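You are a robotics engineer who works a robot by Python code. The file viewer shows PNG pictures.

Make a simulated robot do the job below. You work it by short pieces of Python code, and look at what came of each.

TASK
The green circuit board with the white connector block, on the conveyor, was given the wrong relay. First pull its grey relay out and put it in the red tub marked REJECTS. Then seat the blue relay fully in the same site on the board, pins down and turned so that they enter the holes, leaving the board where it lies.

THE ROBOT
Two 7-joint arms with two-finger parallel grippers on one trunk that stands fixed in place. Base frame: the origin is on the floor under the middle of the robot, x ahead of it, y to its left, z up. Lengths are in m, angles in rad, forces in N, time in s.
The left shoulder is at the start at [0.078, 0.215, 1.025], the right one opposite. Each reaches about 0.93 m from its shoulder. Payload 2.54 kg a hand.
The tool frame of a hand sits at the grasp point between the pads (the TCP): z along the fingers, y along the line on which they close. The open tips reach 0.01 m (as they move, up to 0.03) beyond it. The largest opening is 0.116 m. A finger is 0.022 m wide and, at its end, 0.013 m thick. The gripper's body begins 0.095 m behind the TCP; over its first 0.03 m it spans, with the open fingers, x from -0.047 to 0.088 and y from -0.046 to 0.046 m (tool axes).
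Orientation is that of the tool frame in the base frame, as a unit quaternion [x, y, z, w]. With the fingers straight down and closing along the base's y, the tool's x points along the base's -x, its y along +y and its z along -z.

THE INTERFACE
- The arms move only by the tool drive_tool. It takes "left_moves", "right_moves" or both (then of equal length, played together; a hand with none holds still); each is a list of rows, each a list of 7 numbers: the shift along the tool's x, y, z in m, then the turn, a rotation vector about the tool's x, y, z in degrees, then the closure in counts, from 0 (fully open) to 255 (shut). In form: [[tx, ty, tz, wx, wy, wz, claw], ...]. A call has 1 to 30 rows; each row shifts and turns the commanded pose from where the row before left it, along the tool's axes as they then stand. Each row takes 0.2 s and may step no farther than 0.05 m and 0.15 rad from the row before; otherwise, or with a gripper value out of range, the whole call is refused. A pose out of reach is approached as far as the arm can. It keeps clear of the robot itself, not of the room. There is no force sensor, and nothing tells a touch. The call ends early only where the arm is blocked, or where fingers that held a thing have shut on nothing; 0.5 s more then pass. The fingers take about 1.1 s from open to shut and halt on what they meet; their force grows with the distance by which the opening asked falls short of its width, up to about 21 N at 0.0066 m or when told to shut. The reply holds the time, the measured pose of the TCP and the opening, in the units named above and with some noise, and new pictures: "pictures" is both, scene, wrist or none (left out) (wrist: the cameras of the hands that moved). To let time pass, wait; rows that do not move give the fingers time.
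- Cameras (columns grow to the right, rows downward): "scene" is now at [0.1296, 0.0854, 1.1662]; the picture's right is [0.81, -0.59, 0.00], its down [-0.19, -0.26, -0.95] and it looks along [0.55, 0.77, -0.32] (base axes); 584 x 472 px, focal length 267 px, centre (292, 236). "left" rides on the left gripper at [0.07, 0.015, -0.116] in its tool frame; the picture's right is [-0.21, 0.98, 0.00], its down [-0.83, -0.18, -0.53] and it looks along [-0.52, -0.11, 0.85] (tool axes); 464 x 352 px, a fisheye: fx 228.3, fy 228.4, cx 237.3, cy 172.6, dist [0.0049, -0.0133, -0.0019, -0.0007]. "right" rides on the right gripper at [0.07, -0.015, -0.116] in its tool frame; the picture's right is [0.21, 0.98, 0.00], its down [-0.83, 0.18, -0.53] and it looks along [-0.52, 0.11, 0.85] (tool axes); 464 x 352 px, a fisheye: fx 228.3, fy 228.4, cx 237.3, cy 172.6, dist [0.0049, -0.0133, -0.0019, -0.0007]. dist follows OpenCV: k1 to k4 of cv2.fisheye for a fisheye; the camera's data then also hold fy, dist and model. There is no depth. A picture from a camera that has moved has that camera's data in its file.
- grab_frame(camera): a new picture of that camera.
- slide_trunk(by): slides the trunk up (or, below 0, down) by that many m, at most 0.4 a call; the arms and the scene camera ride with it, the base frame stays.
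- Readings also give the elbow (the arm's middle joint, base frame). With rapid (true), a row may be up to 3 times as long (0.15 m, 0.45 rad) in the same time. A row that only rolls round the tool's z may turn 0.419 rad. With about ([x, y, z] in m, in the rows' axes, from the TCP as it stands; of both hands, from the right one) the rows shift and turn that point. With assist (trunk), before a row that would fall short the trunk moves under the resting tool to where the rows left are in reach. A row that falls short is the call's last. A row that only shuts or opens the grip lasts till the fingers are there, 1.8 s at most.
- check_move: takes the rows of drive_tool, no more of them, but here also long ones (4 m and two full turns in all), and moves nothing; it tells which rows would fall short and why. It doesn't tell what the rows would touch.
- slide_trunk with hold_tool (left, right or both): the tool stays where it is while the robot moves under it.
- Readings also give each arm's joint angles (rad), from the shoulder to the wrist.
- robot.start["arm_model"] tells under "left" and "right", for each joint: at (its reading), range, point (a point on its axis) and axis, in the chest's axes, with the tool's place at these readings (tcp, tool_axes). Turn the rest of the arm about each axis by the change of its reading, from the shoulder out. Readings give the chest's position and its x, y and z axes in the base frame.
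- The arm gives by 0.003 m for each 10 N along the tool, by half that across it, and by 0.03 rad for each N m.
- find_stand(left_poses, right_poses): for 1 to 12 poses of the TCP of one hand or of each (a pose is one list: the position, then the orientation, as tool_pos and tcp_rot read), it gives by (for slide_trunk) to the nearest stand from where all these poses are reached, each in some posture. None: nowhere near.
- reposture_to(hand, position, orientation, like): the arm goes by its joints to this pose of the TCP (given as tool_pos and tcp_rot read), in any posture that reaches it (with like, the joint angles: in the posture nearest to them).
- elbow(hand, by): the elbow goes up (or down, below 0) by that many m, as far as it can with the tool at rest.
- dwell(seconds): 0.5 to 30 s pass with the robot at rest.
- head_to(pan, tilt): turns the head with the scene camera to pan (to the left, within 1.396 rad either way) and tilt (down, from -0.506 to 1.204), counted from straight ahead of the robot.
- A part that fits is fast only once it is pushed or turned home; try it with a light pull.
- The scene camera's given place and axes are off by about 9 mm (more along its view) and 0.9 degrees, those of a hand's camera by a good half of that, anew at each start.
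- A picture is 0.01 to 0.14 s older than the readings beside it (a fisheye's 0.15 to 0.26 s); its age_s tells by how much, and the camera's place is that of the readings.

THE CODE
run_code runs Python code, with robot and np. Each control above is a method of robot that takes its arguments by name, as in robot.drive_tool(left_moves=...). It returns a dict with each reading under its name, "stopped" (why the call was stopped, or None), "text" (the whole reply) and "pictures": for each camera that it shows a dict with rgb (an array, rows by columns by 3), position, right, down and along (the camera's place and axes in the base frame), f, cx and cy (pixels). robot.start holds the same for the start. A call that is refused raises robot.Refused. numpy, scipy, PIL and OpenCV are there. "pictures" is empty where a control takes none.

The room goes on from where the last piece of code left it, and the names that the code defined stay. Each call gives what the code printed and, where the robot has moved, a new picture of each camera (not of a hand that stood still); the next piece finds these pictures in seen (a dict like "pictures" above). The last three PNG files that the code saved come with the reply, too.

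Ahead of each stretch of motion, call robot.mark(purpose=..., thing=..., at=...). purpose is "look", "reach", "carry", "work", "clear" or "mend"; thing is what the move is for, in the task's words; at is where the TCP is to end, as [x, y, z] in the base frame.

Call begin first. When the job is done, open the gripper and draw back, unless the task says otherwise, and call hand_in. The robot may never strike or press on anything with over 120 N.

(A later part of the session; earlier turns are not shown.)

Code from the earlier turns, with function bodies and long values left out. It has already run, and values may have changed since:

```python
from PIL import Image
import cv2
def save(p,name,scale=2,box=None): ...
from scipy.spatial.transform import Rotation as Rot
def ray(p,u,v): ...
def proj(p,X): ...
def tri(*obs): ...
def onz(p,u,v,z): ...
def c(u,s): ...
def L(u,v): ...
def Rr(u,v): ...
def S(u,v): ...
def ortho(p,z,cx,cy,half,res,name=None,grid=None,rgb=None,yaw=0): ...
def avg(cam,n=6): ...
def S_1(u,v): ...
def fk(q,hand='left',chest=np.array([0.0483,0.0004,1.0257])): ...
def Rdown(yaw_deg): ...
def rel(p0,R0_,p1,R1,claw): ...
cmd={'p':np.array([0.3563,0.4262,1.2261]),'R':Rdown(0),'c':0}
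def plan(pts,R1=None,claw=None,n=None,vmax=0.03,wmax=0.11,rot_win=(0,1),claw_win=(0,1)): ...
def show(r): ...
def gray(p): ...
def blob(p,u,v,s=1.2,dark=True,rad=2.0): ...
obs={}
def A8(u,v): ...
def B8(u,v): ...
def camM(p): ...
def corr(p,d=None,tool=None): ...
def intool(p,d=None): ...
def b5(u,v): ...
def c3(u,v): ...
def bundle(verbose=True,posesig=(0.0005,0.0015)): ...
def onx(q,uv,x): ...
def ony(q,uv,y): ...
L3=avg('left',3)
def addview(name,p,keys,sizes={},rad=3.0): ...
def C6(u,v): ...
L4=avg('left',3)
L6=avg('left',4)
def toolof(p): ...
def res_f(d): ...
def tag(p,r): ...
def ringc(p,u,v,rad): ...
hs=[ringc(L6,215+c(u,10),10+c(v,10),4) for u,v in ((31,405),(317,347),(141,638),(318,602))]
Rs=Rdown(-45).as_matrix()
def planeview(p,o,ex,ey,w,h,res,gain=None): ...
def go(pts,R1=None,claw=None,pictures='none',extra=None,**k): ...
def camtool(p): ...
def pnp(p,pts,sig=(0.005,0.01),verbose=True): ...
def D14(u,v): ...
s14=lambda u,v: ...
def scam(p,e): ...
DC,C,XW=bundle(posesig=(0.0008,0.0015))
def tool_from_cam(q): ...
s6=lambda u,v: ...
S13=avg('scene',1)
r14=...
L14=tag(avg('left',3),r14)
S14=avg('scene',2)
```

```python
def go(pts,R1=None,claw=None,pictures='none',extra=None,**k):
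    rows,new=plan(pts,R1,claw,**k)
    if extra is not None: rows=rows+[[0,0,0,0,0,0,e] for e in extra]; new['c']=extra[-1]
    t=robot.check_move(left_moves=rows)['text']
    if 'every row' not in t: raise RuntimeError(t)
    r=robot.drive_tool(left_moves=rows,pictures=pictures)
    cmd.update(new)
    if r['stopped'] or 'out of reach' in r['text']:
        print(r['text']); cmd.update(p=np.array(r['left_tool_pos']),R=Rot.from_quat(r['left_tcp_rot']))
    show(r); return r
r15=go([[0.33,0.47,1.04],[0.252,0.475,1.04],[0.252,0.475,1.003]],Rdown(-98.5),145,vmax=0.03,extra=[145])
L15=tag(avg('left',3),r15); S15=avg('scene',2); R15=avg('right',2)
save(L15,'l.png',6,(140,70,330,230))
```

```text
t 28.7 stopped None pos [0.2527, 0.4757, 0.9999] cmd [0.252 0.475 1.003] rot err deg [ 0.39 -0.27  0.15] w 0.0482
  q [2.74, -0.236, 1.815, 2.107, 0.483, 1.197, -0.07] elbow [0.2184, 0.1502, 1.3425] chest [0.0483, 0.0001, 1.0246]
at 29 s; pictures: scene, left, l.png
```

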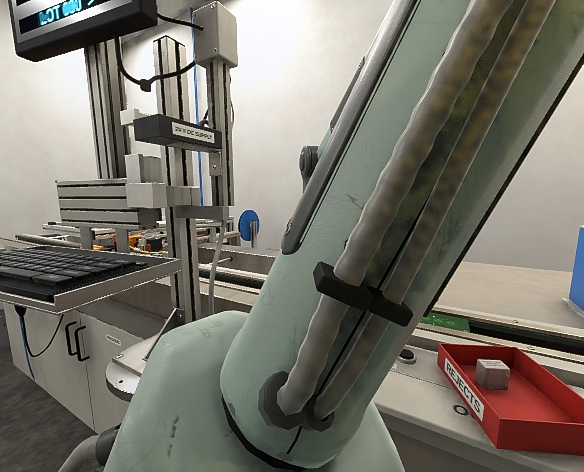

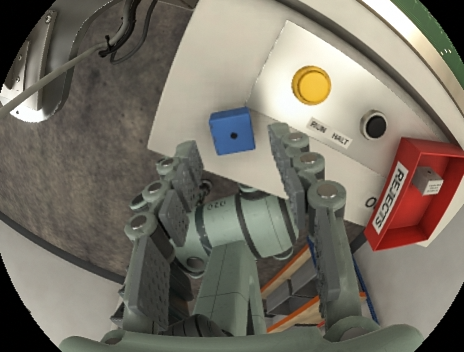

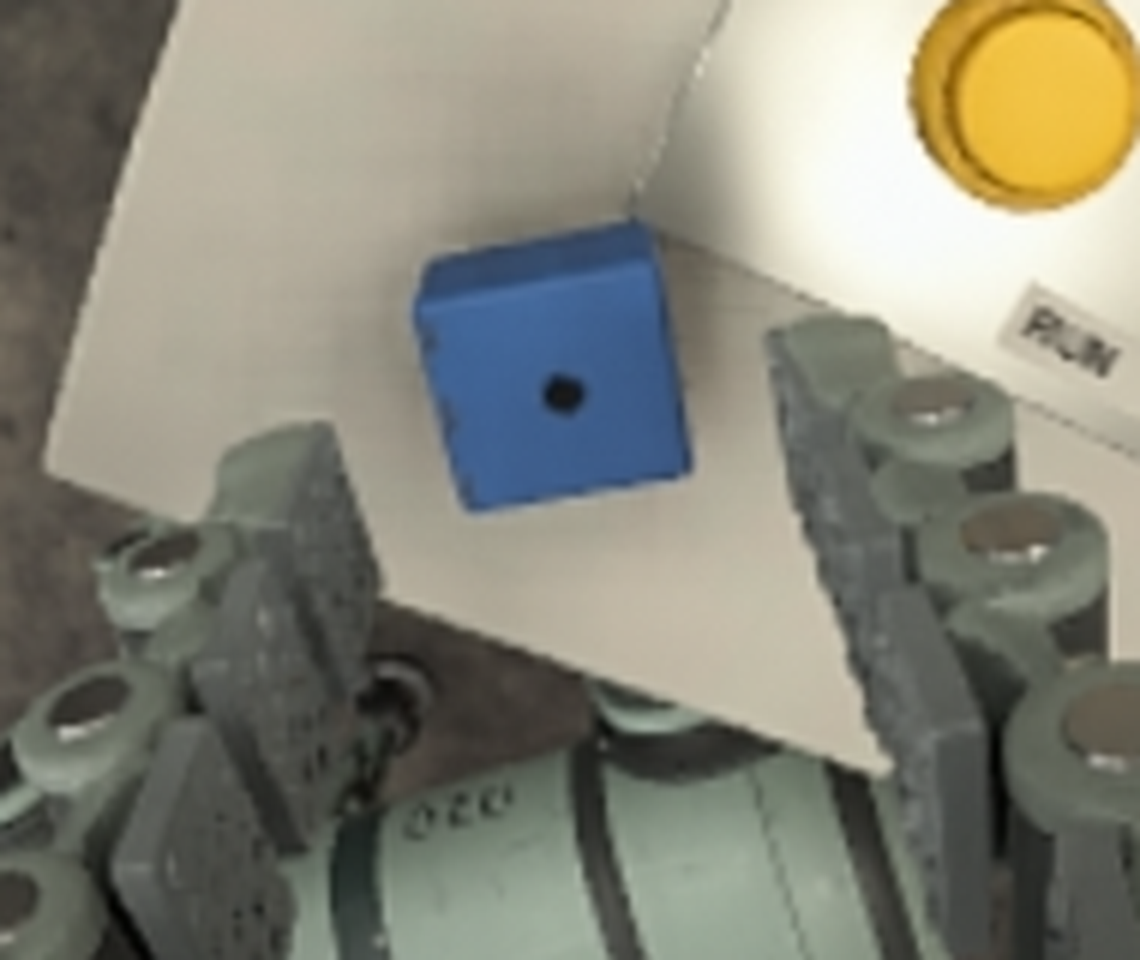

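```python
from scipy.ndimage import map_coordinates
def toolview(p,z,half=0.025,res=0.0001,cx=0,cy=0):
    q=intool(p); return np.clip(planeview(q,[cx,cy,z],[0,1,0],[-1,0,0],2*half,2*half,res),0,255).astype(np.uint8)
def edges(p,z,cx,cy,yaw=0,h=0.015,w=0.0016):
    q=intool(p); img=np.asarray(p['rgb'],float); out={}
    cs,sn=np.cos(yaw),np.sin(yaw); ex=np.array([cs,sn,0]); ey=np.array([-sn,cs,0])
    for name,n,t in (('+x',ex,ey),('-x',-ex,ey),('+y',ey,ex),('-y',-ey,ex)):
        offs=[]; ts=np.linspace(-0.009,0.009,7)
        for a in ts:
            d=np.arange(-w-0.0005,w+0.0005,0.00005); prof=0
            for aa in np.linspace(-0.003,0.003,9):
                uv=proj(q,np.array([cx,cy,z])+np.outer(h+d,n)+t*(a+aa))
                prof=prof+np.array([map_coordinates(img[...,k],[uv[:,1],uv[:,0]],order=1) for k in range(3)]).T/9
            g=np.linalg.norm(np.gradient(cv2.GaussianBlur(prof,(1,0),sigmaX=0.01,sigmaY=6),axis=0),axis=1); g[np.abs(d)>w]=0
            offs.append(d[g.argmax()]+h)
        k=np.polyfit(ts,offs,1); out[name]=(round(k[1]*1000,2),round(np.degrees(k[0]),2),round(np.std(offs-np.polyval(k,ts))*1000,2))
    return out
def dot_tool(p,uv,z):
    b=blob(p,*uv,2.7,rad=4); return onz(intool(p),*b,z-0.0005),b
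for p,uv,z in ((L4,(234,149),0.0154),(L6,(234,149),0.0154),(L3,(237,142),0.026),(L15,(233.5,135.3),0.041)):
    d,b=dot_tool(p,uv,z); print((d*1000).round(2),b,edges(p,z,d[0],d[1]))
print(L15['tcp'],XW['blue'],tri((corr(L15),*blob(L15,233.5,135.3,2.5)),(C['L8'],*obs['blue']['L8']),(C['L4'],*obs['blue']['L4']),(corr(L14),*blob(L14,85.5,110,1.2))))
Image.fromarray(np.hstack([toolview(L6,0.0154),toolview(L15,0.041)])).save('o.png')
```

```text
[ 1.26 -0.05 14.9 ] (233.9375, 148.8125) {'+x': (np.float64(16.06), np.float64(-0.1), np.float64(0.03)), '-x': (np.float64(15.11), np.float64(0.51), np.float64(0.07)), '+y': (np.float64(14.28), np.float64(3.65), np.float64(0.18)), '-y': (np.float64(15.47), np.float64(4.23), np.float64(0.6))}
[ 1.18 -0.07 14.9 ] (233.9375, 148.9375) {'+x': (np.float64(16.19), np.float64(0.17), np.float64(0.03)), '-x': (np.float64(15.01), np.float64(0.17), np.float64(0.07)), '+y': (np.float64(14.59), np.float64(2.69), np.float64(0.5)), '-y': (np.float64(15.63), np.float64(5.35), np.float64(0.52))}
[ 0.8   1.87 25.5 ] (236.9375, 141.8125) {'+x': (np.float64(15.88), np.float64(0.34), np.float64(0.03)), '-x': (np.float64(15.01), np.float64(-0.0), np.float64(0.08)), '+y': (np.float64(14.28), np.float64(0.48), np.float64(0.06)), '-y': (np.float64(16.55), np.float64(0.0), np.float64(0.0))}
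[-0.21 -0.95 40.5 ] (233.4375, 135.1875) {'+x': (np.float64(14.99), np.float64(-1.84), np.float64(0.03)), '-x': (np.float64(14.71), np.float64(1.19), np.float64(0.09)), '+y': (np.float64(14.45), np.float64(-0.1), np.float64(0.38)), '-y': (np.float64(16.26), np.float64(-1.43), np.float64(0.05))}
[0.25293677 0.47601154 0.99916804] [0.25198937 0.475057   0.96091124] (array([0.2528, 0.4769, 0.9626]), [0.0009, 0.0013, 0.0007, 0.0012])
at 29 s; pictures: o.png
```

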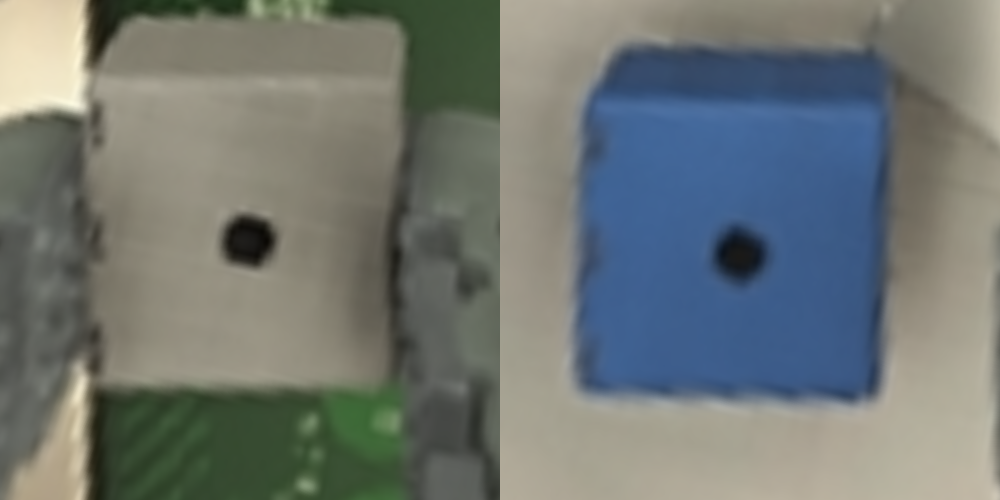

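```python
t15,Rt15=toolof(L15)
cmd.update(p=np.array(r15['left_tool_pos']),R=Rot.from_matrix(Rt15))
d,b=dot_tool(L15,(233.5,135.3),0.039); print(d)
off=Rt15@(d+[0.0003,-0.0003,0]); off[2]=-0.025
p=cmd['p']+off
robot.mark(purpose="reach",thing="the blue relay",at=list(map(float,p)))
r16=go([p],Rdown(-99.9),165,n=5,extra=[165])
L16=tag(avg('left',3),r16)
d,b=dot_tool(L16,(234,149),0.0154); print((d*1000).round(2),b,edges(L16,0.0154,d[0],d[1]))
Image.fromarray(np.hstack([toolview(L6,0.0154),toolview(L16,0.0154)])).save('o.png')
```

```text
[ 0.0006347  -0.00073392  0.0385    ]
t 30.0 stopped None pos [0.2543, 0.4776, 0.976] cmd [0.252  0.477  0.9749] rot err deg [-0.09 -0.07  0.24] w 0.0422
  q [2.723, -0.204, 1.841, 2.143, 0.511, 1.133, -0.105] elbow [0.2245, 0.1616, 1.343] chest [0.0482, 0.0002, 1.0246]
[-0.49 -0.95 14.9 ] (233.1875, 151.4375) {'+x': (np.float64(15.02), np.float64(-1.09), np.float64(0.05)), '-x': (np.float64(14.69), np.float64(1.19), np.float64(0.09)), '+y': (np.float64(14.26), np.float64(-3.82), np.float64(0.37)), '-y': (np.float64(16.15), np.float64(-0.34), np.float64(0.07))}
at 30 s; pictures: scene, left, o.png
```

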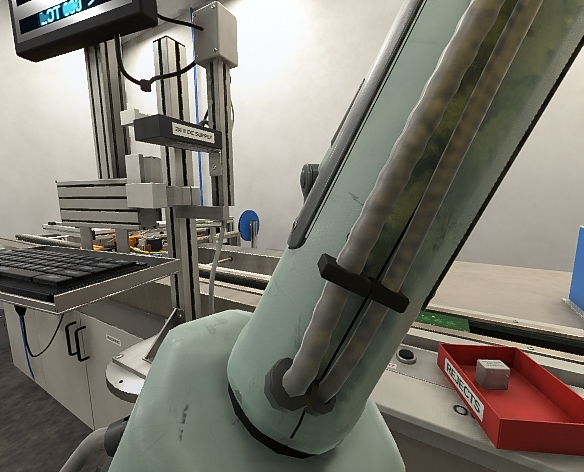

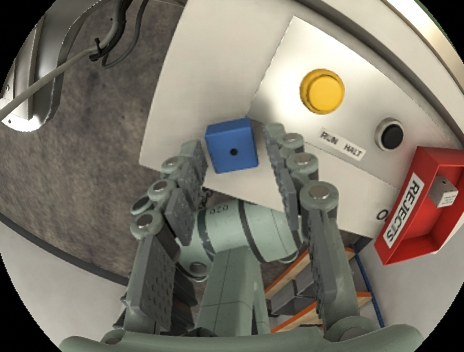

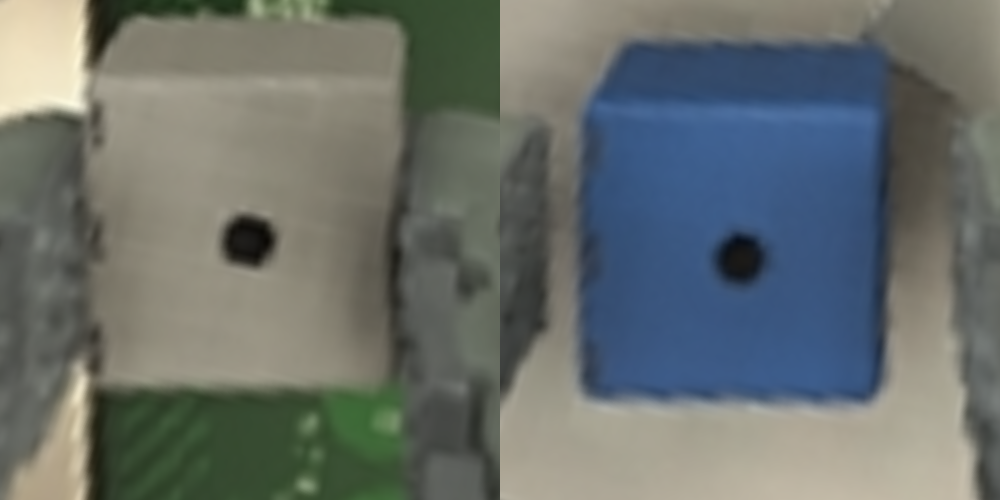

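```python
p=cmd['p']+cmd['R'].apply([-0.0005,-0.0008,0.0011])
r17=go([p],Rdown(-100.7),175,n=2,extra=[255,255])
L17=tag(avg('left',3),r17)
d,b=dot_tool(L17,(234,149),0.0154); print((d*1000).round(2),b,edges(L17,0.0154,d[0],d[1]))
if 0.026<r17['left_grip_width']<0.034:
    robot.mark(purpose="carry",thing="the blue relay to its site on the green circuit board",at=[0.360,0.648,0.99])
    r18=go([p+[0,0,0.03],[0.268,0.505,1.012]],Rdown(-93),n=7,rot_win=(0.3,1))
    L18=tag(avg('left',3),r18); S18=avg('scene',3); R18=avg('right',3)
    d,b=dot_tool(L18,(234,149),0.0154); print((d*1000).round(2),b,edges(L18,0.0154,d[0],d[1]))
    Image.fromarray(np.hstack([toolview(L6,0.0154),toolview(L18,0.0154)])).save('o.png')
    save(R18,'r.png',10,(404,50,464,130))
```

```text
t 31.2 stopped None pos [0.2507, 0.4757, 0.9735] cmd [0.2511 0.4767 0.9738] rot err deg [0.09 0.07 0.47] w 0.0312
  q [2.726, -0.204, 1.843, 2.15, 0.508, 1.124, -0.119] elbow [0.2196, 0.1658, 1.3372] chest [0.0482, 0.0001, 1.0246]
[-0.92  0.11 14.9 ] (234.9375, 151.6875) {'+x': (np.float64(15.61), np.float64(-0.31), np.float64(0.05)), '-x': (np.float64(15.02), np.float64(-0.07), np.float64(0.07)), '+y': (np.float64(15.06), np.float64(0.0), np.float64(0.08)), '-y': (np.float64(15.64), np.float64(-2.83), np.float64(0.7))}
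t 33.1 stopped None pos [0.2683, 0.5058, 1.0124] cmd [0.268 0.505 1.012] rot err deg [-0.24  0.09  0.25] w 0.0312
  q [2.691, -0.159, 1.796, 1.977, 0.501, 1.255, 0.03] elbow [0.2344, 0.1783, 1.3364] chest [0.0482, 0.0001, 1.0248]
[-0.84  0.21 14.9 ] (235.0625, 151.5625) {'+x': (np.float64(15.56), np.float64(-0.07), np.float64(0.06)), '-x': (np.float64(15.05), np.float64(-0.03), np.float64(0.08)), '+y': (np.float64(14.98), np.float64(-0.07), np.float64(0.12)), '-y': (np.float64(15.34), np.float64(-3.96), np.float64(0.43))}
at 33 s; pictures: scene, left, o.png, r.png
```

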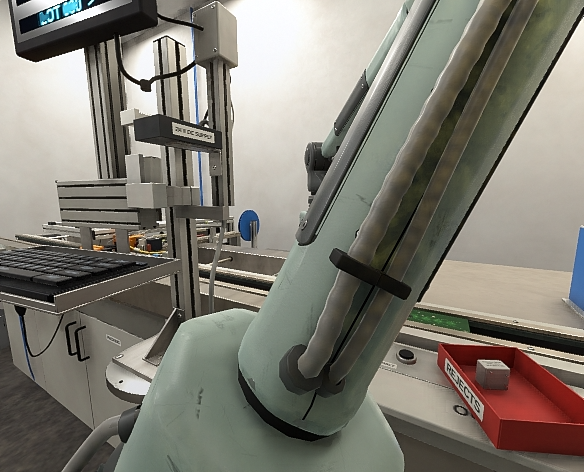

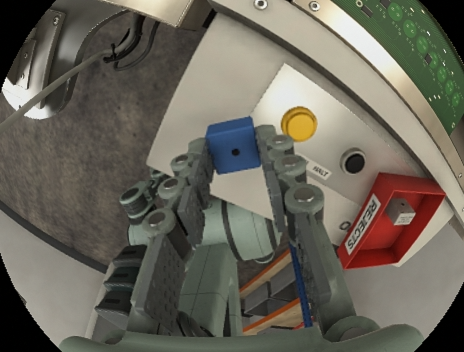

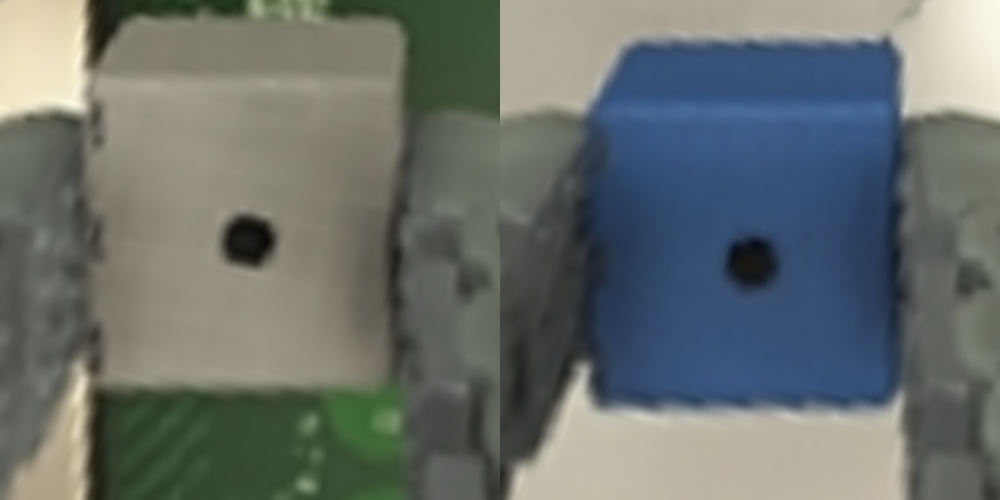

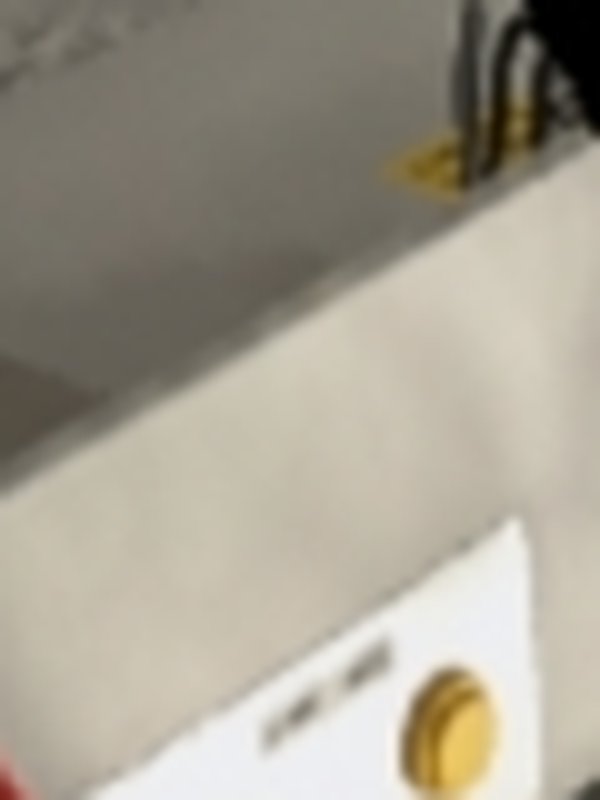

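```python
t4,Rt4=tool_from_cam(C['L4']); print(t4,np.degrees((Rot.from_matrix(Rt4)*Rdown(-45).inv()).as_rotvec()))
goal=t4+Rt4@np.array([0.0021,-0.0002,0]); print(goal)
r19=go([[0.31,0.57,1.02],[goal[0]-0.004,goal[1]-0.008,1.022],[goal[0],goal[1],1.005]],Rdown(-45),vmax=0.02,wmax=0.1,rot_win=(0,0.85),extra=[255])
L19=tag(avg('left',4),r19)
save(L19,'l.png',6,(140,70,330,230))
```

```text
[0.36197636 0.64579583 0.98392541] [-0.19210094  0.25852983  0.07996099]
[0.36034814 0.64713707 0.98392826]
t 36.5 stopped None pos [0.362, 0.6466, 1.0035] cmd [0.3603 0.6471 1.005 ] rot err deg [-0.15 -0.06 -0.03] w 0.0312
  q [2.347, 0.215, 1.703, 1.374, 0.763, 1.47, 0.866] elbow [0.3238, 0.3097, 1.2589] chest [0.0482, 0.0001, 1.0245]
at 37 s; pictures: scene, left, l.png
```

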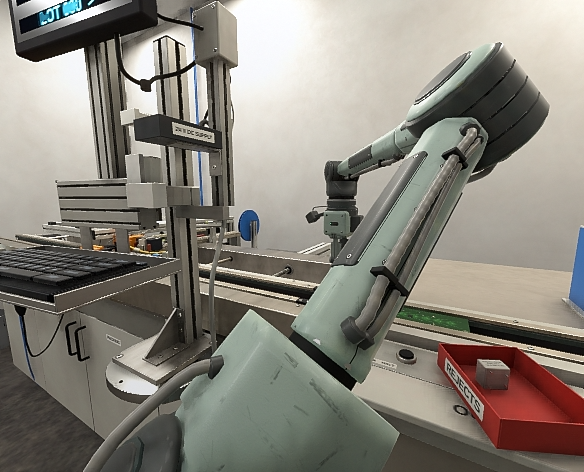

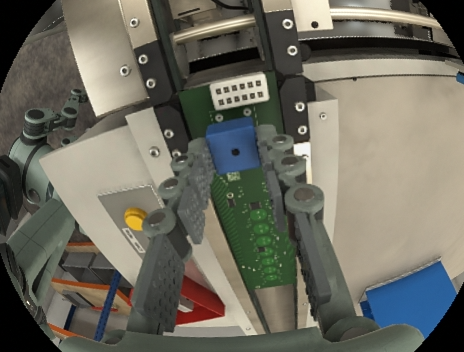

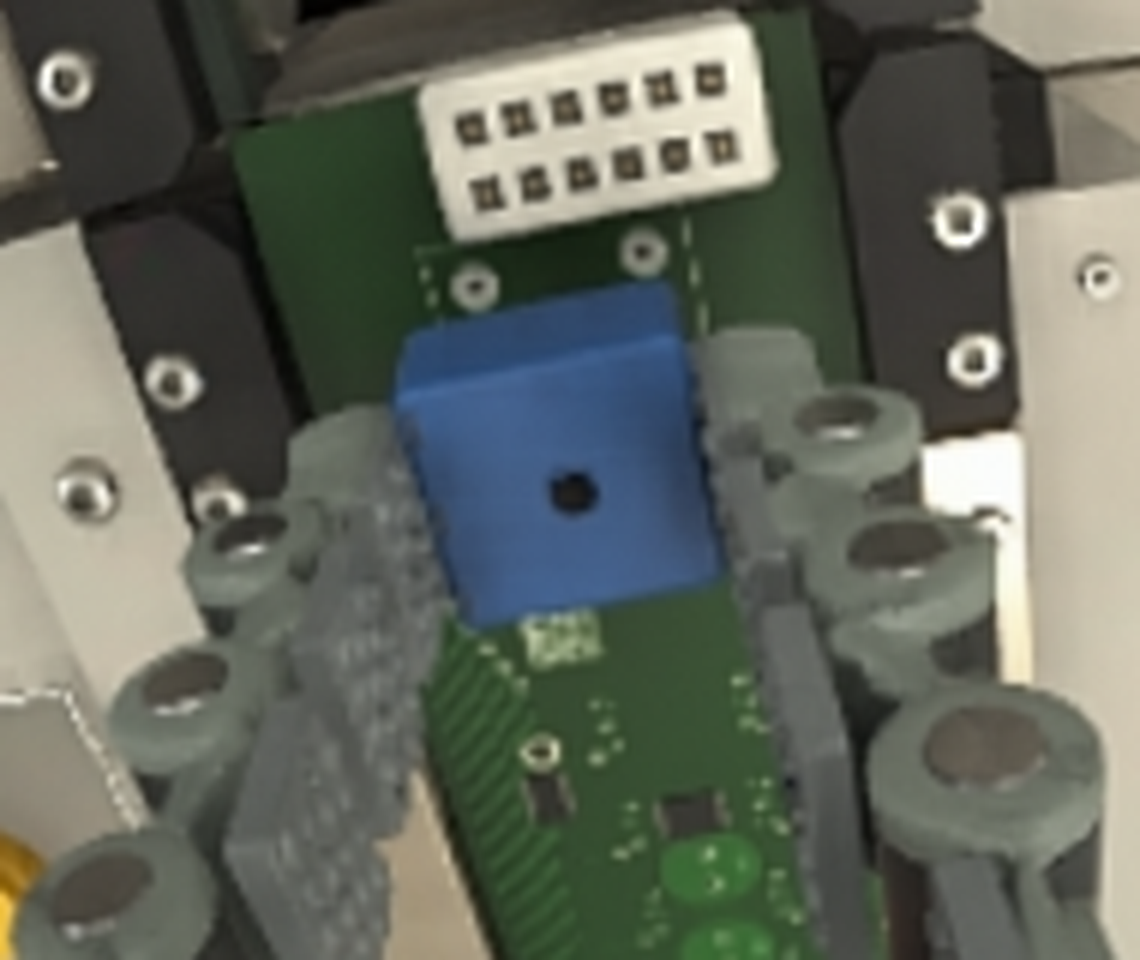

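```python
CR=C['L4']; zb=XW['qr'][2]
# connector top height
best=[]
cc=onz(CR,*C6(582,168),0.968)
for z in np.arange(0.960,0.975,0.0005):
    cc=onz(CR,*C6(582,168),z)
    f=lambda q: planeview(q,cc,Rs[:,1],-Rs[:,0],0.04,0.02,0.0002).mean(2).ravel()
    best.append((np.corrcoef(f(CR),f(C['L6']))[0,1],z))
zc=max(best)[1]; print('connector top',max(best))
REF={'conL':(onz(CR,*C6(470,195),zc),0.008),'conM':(onz(CR,*C6(582,172),zc),0.008),'conR':(onz(CR,*C6(692,150),zc),0.008),
     'ring':(onz(CR,*C6(529,838),XW['ring'][2]),0.004),'chip':(onz(CR,*C6(692,905),zb+0.0015),0.006)}
for k in ('n1','n0','nb1','nb2','f1','f2','fb1','fb2','nw'): REF[k]=(onz(CR,*obs[k]['L4'],XW[k][2]),0.0045)
BOARD=['conL','conM','conR','ring','chip']
def match(q,X,h,ref=None,sr=0.004):
    res=0.0001; ref=CR if ref is None else ref
    a=planeview(ref,X,Rs[:,1],-Rs[:,0],2*h+1e-6,2*h+1e-6,res).mean(2); b=planeview(q,X,Rs[:,1],-Rs[:,0],2*(h+sr)+1e-6,2*(h+sr)+1e-6,res).mean(2)
    a=cv2.GaussianBlur(a,(0,0),4);b=cv2.GaussianBlur(b,(0,0),4)
    m=cv2.matchTemplate(b,a,cv2.TM_CCOEFF_NORMED); _,sc,_,loc=cv2.minMaxLoc(m)
    du,dv=(np.array(loc)-(np.array(m.shape[::-1])-1)/2)*res
    return X+du*Rs[:,1]-dv*Rs[:,0],sc
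dg=dot_tool(L4,(234,149),0.0137)[0]; site=t4+Rt4@dg
def locate(p,keys=None,zt=0.0137):
    q=corr(p)
    for it in range(2):
        pts=[];used=[]
        for k,(X,h) in REF.items():
            if keys and k not in keys: continue
            Y,sc=match(q,X,h)
            if sc>0.8: pts.append((X,proj(q,Y)[0])); used.append(k)
        q,t,Rt=pnp(p,pts,sig=(0.003,0.002),verbose=it==1)
    print(used); print('board shift mm',{k:((match(q,*REF[k])[0]-REF[k][0])@Rs*1000).round(2)[:2].tolist() for k in BOARD})
    d,b=dot_tool(p,(235,151.5),zt); W=t+Rt@d
    # offset at the level of the pins
    Wp=W+Rt@[0,0,0.02]; Sp=site+Rt4@[0,0,0.02]*0+[0,0,-0.02]
    print('dot px',b,'tool',t.round(4),'rot',np.degrees((Rot.from_matrix(Rt)*Rdown(-45).inv()).as_rotvec()).round(2))
    print('to go (tool axes, mm): top',((site-W)@Rs*1000).round(2),'pins',((Sp-Wp)@Rs*1000).round(2))
    return q,t,Rt,Sp-Wp
q19,t19,Rt19,e19=locate(L19)
H=np.array([onz(C['L6'],*h,zb) for h in hs]); print('holes L6',((H-site)@Rs*1000).round(2))
H2=np.array([onz(q19,*ringc(L19,*C6(*uv),4),zb) for uv in ((475,286),(643,252))]); print('holes now',((H2-site)@Rs*1000).round(2))
```

```text
connector top (np.float64(0.40074285873557636), np.float64(0.9644999999999995))
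pnp mm [-1.   -0.92  0.81] deg [ 0.05 -0.08  0.04] res [1.7 1.5 1.4 0.5 0.3 0.4 0.5 0.3 0.3 0.5 0.5 0.4 0.3 0.2]
['conL', 'conM', 'conR', 'ring', 'chip', 'n1', 'n0', 'nb1', 'nb2', 'f1', 'f2', 'fb1', 'fb2', 'nw']
board shift mm {'conL': [-0.3, 1.1], 'conM': [-0.3, 1.0], 'conR': [-0.3, 1.0], 'ring': [0.1, 0.5], 'chip': [-0.1, 0.3]}
dot px (235.3125, 151.5625) tool [0.3608 0.646  1.0046] rot [-0.05 -0.06  0.04]
to go (tool axes, mm): top [ 1.12  0.18 20.63] pins [ 1.15  0.18 20.63]
holes L6 [[ 10.26 -10.49  18.98]
 [ 10.1   11.65  18.98]
 [ -9.63  -6.54  18.98]
 [ -9.71   7.58  18.98]]
holes now [[ 10.64 -10.77  18.98]
 [ 10.48  11.52  18.98]]
at 37 s; pictures: none, as the robot has not moved
```

```python
REF={k:(match(q19,X,h)[0],h) for k,(X,h) in REF.items()}
for k in ('conL','conM','conR'): REF[k]=(onz(q19,*proj(q19,REF[k][0])[0],0.967),0.008)
CR=q19; site0=site.copy(); site=site0+Rs@np.array([-0.00012,0.00053,0])
q19b,t19,Rt19,e19=locate(L19)
p=cmd['p']+[e19[0],e19[1],-0.0130]
r20=go([p],n=5,extra=[255,255])
L20=tag(avg('left',4),r20)
q20,t20,Rt20,e20=locate(L20)
save(L20,'l.png',6,(140,70,330,230))
```

```text
pnp mm [-0.95 -0.86  0.81] deg [-0.   -0.02  0.02] res [0.1 0.  0.  0.1 0.  0.  0.  0.  0.  0.  0.1 0.  0.  0. ]
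['conL', 'conM', 'conR', 'ring', 'chip', 'n1', 'n0', 'nb1', 'nb2', 'f1', 'f2', 'fb1', 'fb2', 'nw']
board shift mm {'conL': [0.0, 0.1], 'conM': [0.0, 0.0], 'conR': [0.0, 0.0], 'ring': [0.0, 0.0], 'chip': [0.0, 0.0]}
dot px (235.3125, 151.5625) tool [0.3608 0.6461 1.0046] rot [-0.1  -0.    0.02]
to go (tool axes, mm): top [ 1.    0.65 20.63] pins [ 1.02  0.68 20.63]
t 38.0 stopped None pos [0.3602, 0.6475, 0.9936] cmd [0.3601 0.6483 0.992 ] rot err deg [-0.15 -0.06 -0.03] w 0.0312
  q [2.335, 0.22, 1.712, 1.391, 0.775, 1.445, 0.855] elbow [0.3232, 0.309, 1.2588] chest [0.0482, 0.0001, 1.0245]
pnp mm [ 0.52  0.46 -0.66] deg [ 0.03 -0.04 -0.08] res [0.2 0.  0.  0.  0.1 0.1 0.2 0.  0.  0.  0.1 0.  0.1 0.2]
['conL', 'conM', 'conR', 'ring', 'chip', 'n1', 'n0', 'nb1', 'nb2', 'f1', 'f2', 'fb1', 'fb2', 'nw']
board shift mm {'conL': [0.0, 0.1], 'conM': [0.0, 0.0], 'conR': [0.0, 0.0], 'ring': [0.0, 0.0], 'chip': [0.0, 0.0]}
dot px (235.3125, 151.5625) tool [0.3613 0.6482 0.9922] rot [-0.09 -0.04 -0.03]
to go (tool axes, mm): top [-0.11 -1.18  8.3 ] pins [-0.08 -1.17  8.3 ]
at 38 s; pictures: scene, left, l.png
```

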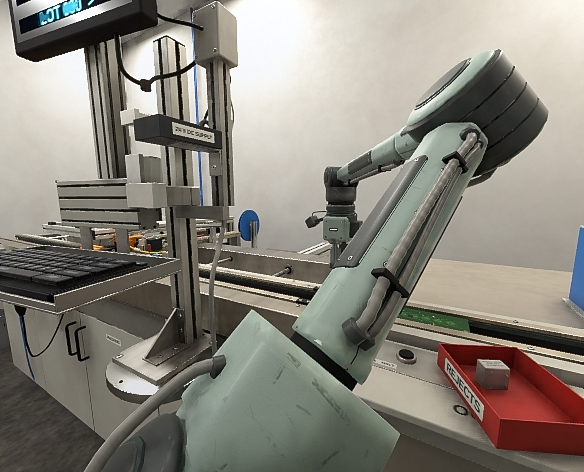

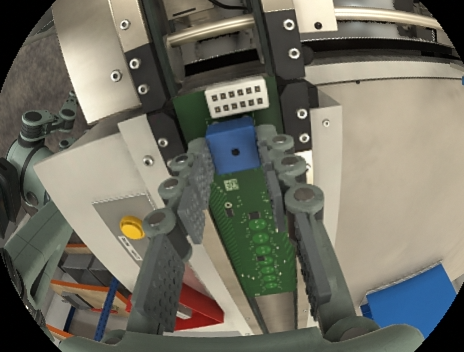

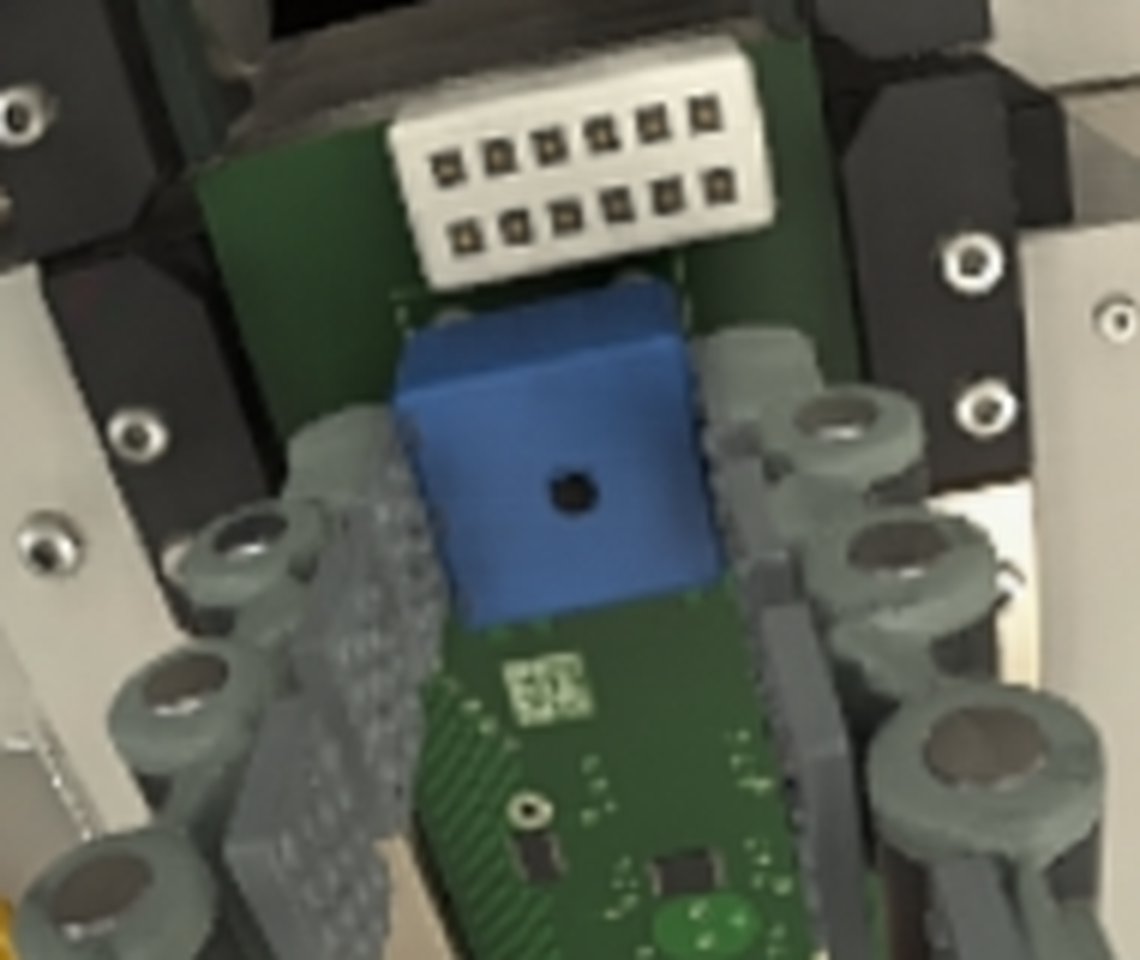

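```python
p=cmd['p']+[e20[0]*0.85,e20[1]*0.85,-0.0028]
r21=go([p],n=2,extra=[255,255])
L21=tag(avg('left',4),r21)
q21,t21,Rt21,e21=locate(L21)
save(L21,'l.png',6,(140,70,330,230))
```

```text
t 39.0 stopped None pos [0.3617, 0.6462, 0.9896] cmd [0.3594 0.6476 0.9892] rot err deg [-0.15 -0.06 -0.03] w 0.0312
  q [2.332, 0.218, 1.716, 1.4, 0.778, 1.44, 0.852] elbow [0.3247, 0.3091, 1.2572] chest [0.0482, 0.0001, 1.0245]
pnp mm [-0.61  0.26  0.38] deg [ 0.05 -0.03 -0.02] res [0.1 0.1 0.  0.2 0.1 0.1 0.1 0.  0.1 0.2 0.2 0.1 0.  0.2]
['conL', 'conM', 'conR', 'ring', 'chip', 'n1', 'n0', 'nb1', 'nb2', 'f1', 'f2', 'fb1', 'fb2', 'nw']
board shift mm {'conL': [0.0, 0.1], 'conM': [0.0, 0.0], 'conR': [0.0, 0.0], 'ring': [-0.0, -0.1], 'chip': [-0.1, -0.0]}
dot px (235.3125, 151.5625) tool [0.3609 0.6471 0.9894] rot [-0.1  -0.05  0.  ]
to go (tool axes, mm): top [ 0.33 -0.07  5.5 ] pins [ 0.37 -0.05  5.5 ]
at 39 s; pictures: scene, l.png
```

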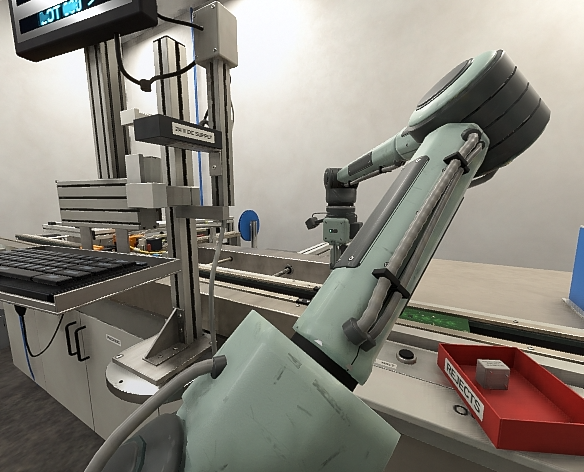

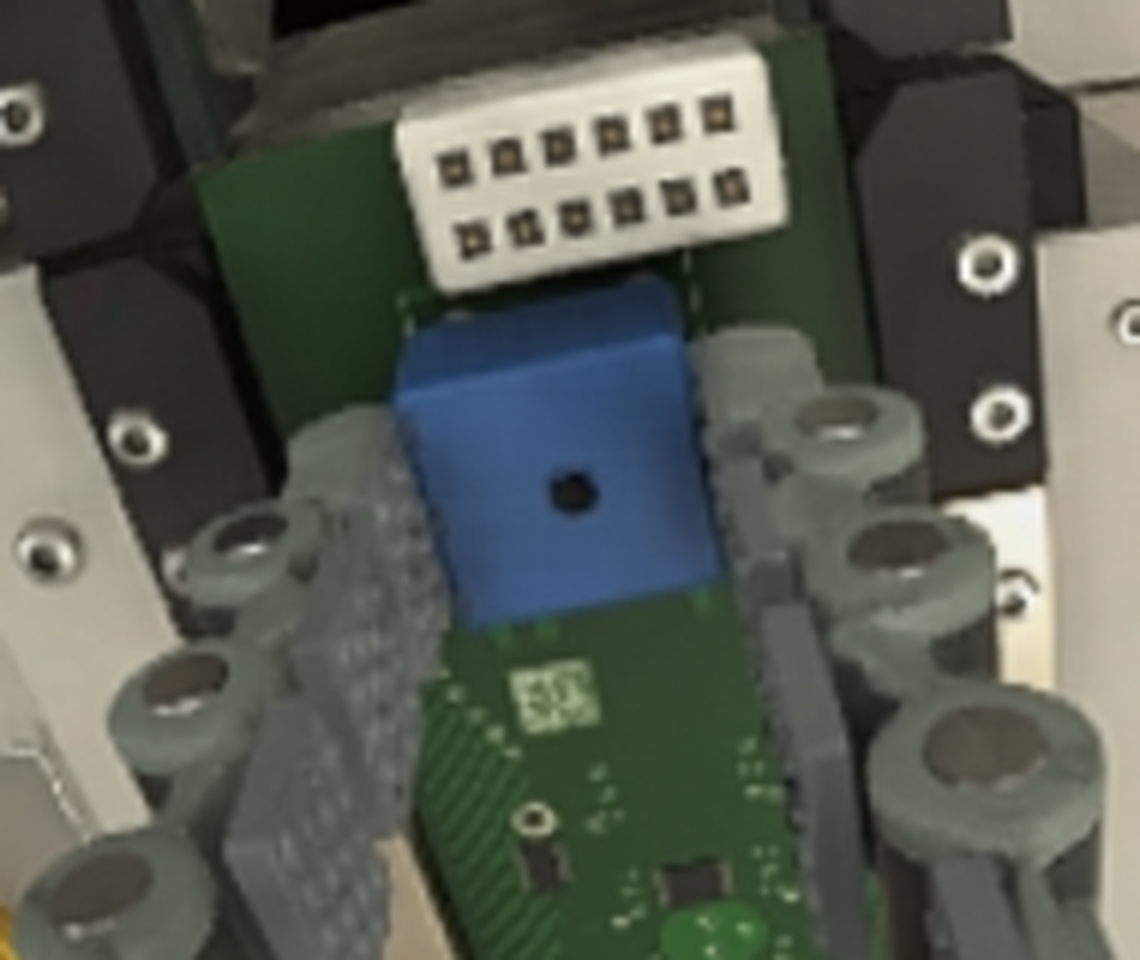

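```python
p=cmd['p']+[e21[0]*0.7,e21[1]*0.7,-0.0058]
robot.mark(purpose="work",thing="seat the blue relay in its site on the board",at=list(map(float,p)))
r22=go([p],n=5,extra=[255,255])
L22=tag(avg('left',4),r22)
q22,t22,Rt22,e22=locate(L22)
save(L22,'l.png',6,(140,70,330,230))
```

```text
t 40.4 stopped None pos [0.3589, 0.6481, 0.9898] cmd [0.3592 0.6478 0.9834] rot err deg [ 0.11 -0.04 -0.03] w 0.0312
  q [2.342, 0.223, 1.724, 1.4, 0.766, 1.426, 0.855] elbow [0.3207, 0.3113, 1.2594] chest [0.0472, -0.0011, 1.0255]
pnp mm [ 0.86 -0.01  0.13] deg [ 0.01 -0.05 -0.03] res [0.2 0.  0.  0.1 0.1 0.  0.1 0.  0.  0.  0.  0.  0.  0.2]
['conL', 'conM', 'conR', 'ring', 'chip', 'n1', 'n0', 'nb1', 'nb2', 'f1', 'f2', 'fb1', 'fb2', 'nw']
board shift mm {'conL': [0.0, 0.1], 'conM': [0.0, 0.0], 'conR': [0.0, 0.0], 'ring': [0.0, 0.0], 'chip': [0.2, -0.0]}
dot px (235.4375, 151.5625) tool [0.3598 0.6483 0.9891] rot [ 0.15 -0.1  -0.08]
to go (tool axes, mm): top [-1.26 -0.36  5.15] pins [-1.28 -0.42  5.15]
at 40 s; pictures: scene, l.png
```

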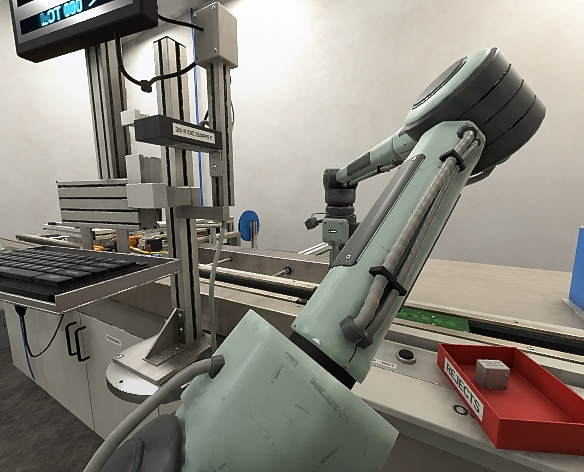

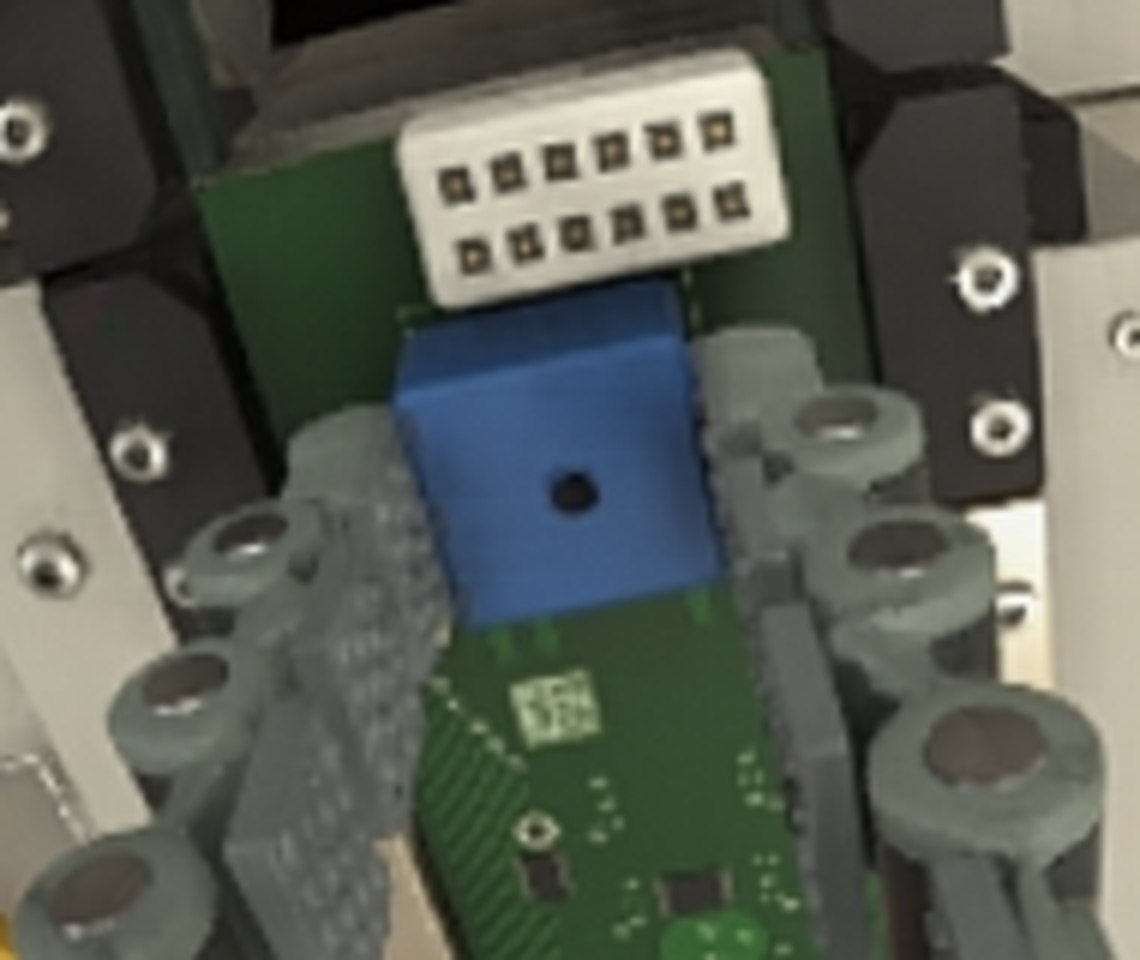

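```python
p1=cmd['p']+[0,0,0.0043]; p2=p1+[e22[0],e22[1],0]
rows,new=plan([p1],n=2); old=dict(cmd); cmd.update(new); rows2,new=plan([p2],n=3); cmd.update(new)
r23=robot.drive_tool(left_moves=rows+rows2+[[0,0,0,0,0,0,255]]*2); show(r23)
L23=tag(avg('left',4),r23)
q23,t23,Rt23,e23=locate(L23)
save(L23,'l.png',6,(140,70,330,230))
```

```text
t 41.9 stopped None pos [0.3596, 0.6471, 0.9892] cmd [0.3598 0.6465 0.9877] rot err deg [ 0.11 -0.04 -0.03] w 0.0312
  q [2.342, 0.218, 1.723, 1.405, 0.766, 1.429, 0.855] elbow [0.321, 0.3076, 1.2578] chest [0.0484, 0.0002, 1.0249]
pnp mm [-0.3   0.01  0.2 ] deg [-0.01 -0.04 -0.01] res [0.1 0.  0.  0.2 0.  0.1 0.1 0.  0.  0.1 0.1 0.1 0.  0.2]
['conL', 'conM', 'conR', 'ring', 'chip', 'n1', 'n0', 'nb1', 'nb2', 'f1', 'f2', 'fb1', 'fb2', 'nw']
board shift mm {'conL': [0.0, 0.0], 'conM': [0.0, 0.0], 'conR': [0.0, 0.0], 'ring': [-0.0, -0.2], 'chip': [0.0, 0.0]}
dot px (235.3125, 151.5625) tool [0.3595 0.6472 0.9892] rot [ 0.09 -0.04 -0.01]
to go (tool axes, mm): top [-0.71  0.77  5.27] pins [-0.72  0.73  5.27]
at 42 s; pictures: scene, l.png
```

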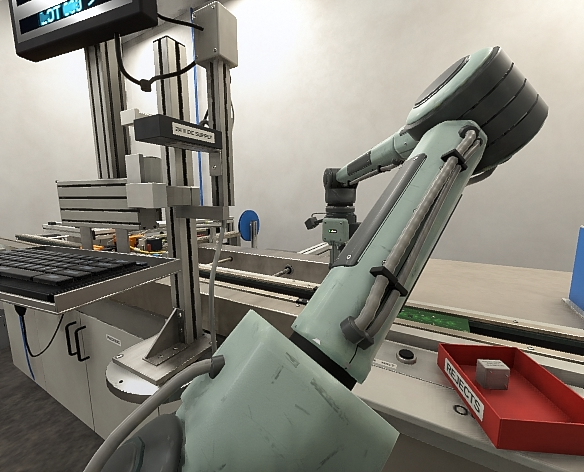

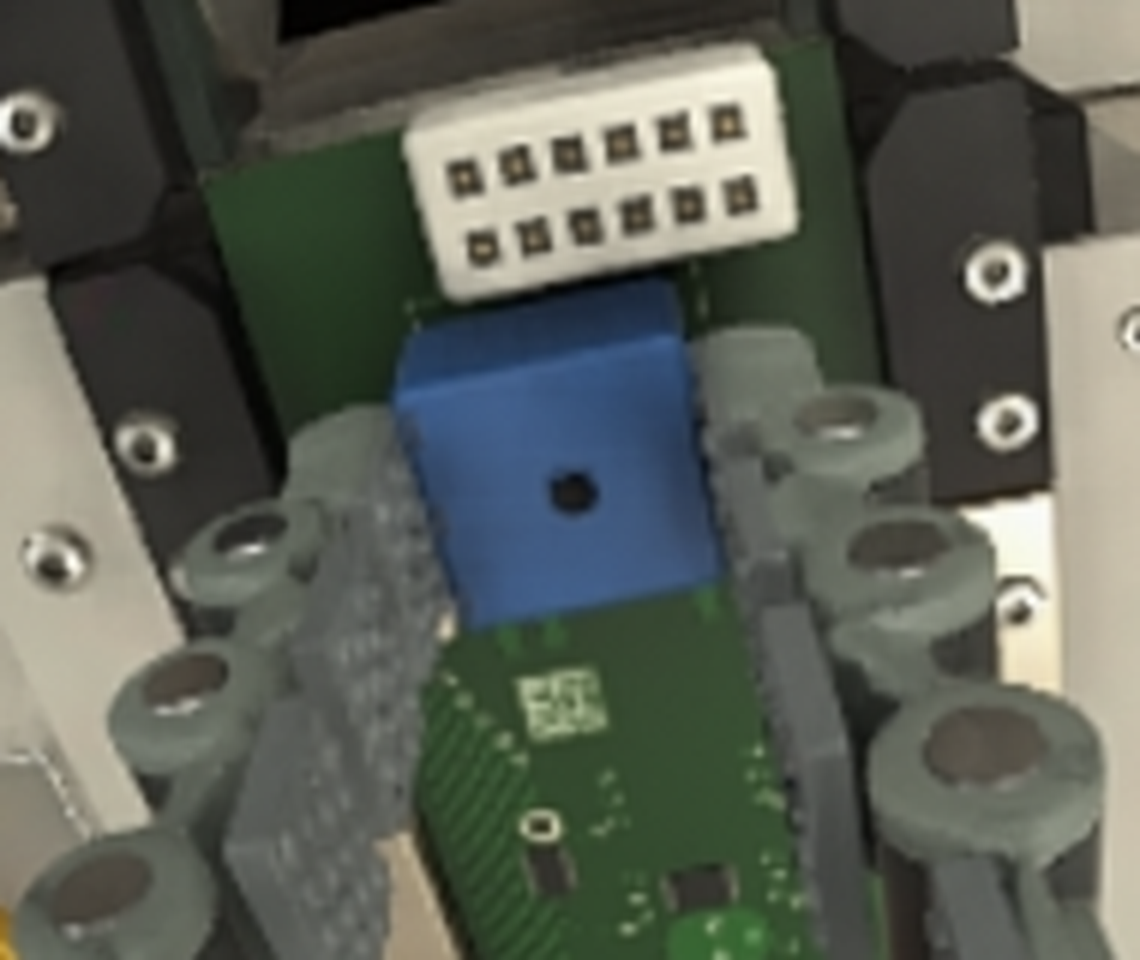

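```python
p=cmd['p']+Rs@np.array([-0.0009,0.0007,0.0])
r24=go([p],n=3,extra=[255,255])
L24=tag(avg('left',4),r24)
q24,t24,Rt24,e24=locate(L24)
save(L24,'l.png',6,(140,70,330,230))
```

```text
t 43.0 stopped None pos [0.3601, 0.6468, 0.9892] cmd [0.361  0.6464 0.9877] rot err deg [-0.04 -0.11  0.08] w 0.0312
  q [2.34, 0.218, 1.723, 1.403, 0.766, 1.429, 0.857] elbow [0.321, 0.3076, 1.2578] chest [0.0483, 0.0001, 1.0249]
pnp mm [-0.29 -0.13  0.24] deg [ 0.   -0.04 -0.04] res [0.1 0.  0.  0.  0.1 0.2 0.1 0.  0.1 0.  0.  0.1 0.1 0.3]
['conL', 'conM', 'conR', 'ring', 'chip', 'n1', 'n0', 'nb1', 'nb2', 'f1', 'f2', 'fb1', 'fb2', 'nw']
board shift mm {'conL': [0.0, 0.0], 'conM': [0.0, 0.0], 'conR': [0.0, 0.0], 'ring': [-0.1, -0.1], 'chip': [0.1, 0.0]}
dot px (235.3125, 151.5625) tool [0.36   0.6469 0.9892] rot [ 0.01 -0.04  0.03]
to go (tool axes, mm): top [-0.19  0.66  5.28] pins [-0.18  0.64  5.28]
at 43 s; pictures: scene, l.png
```

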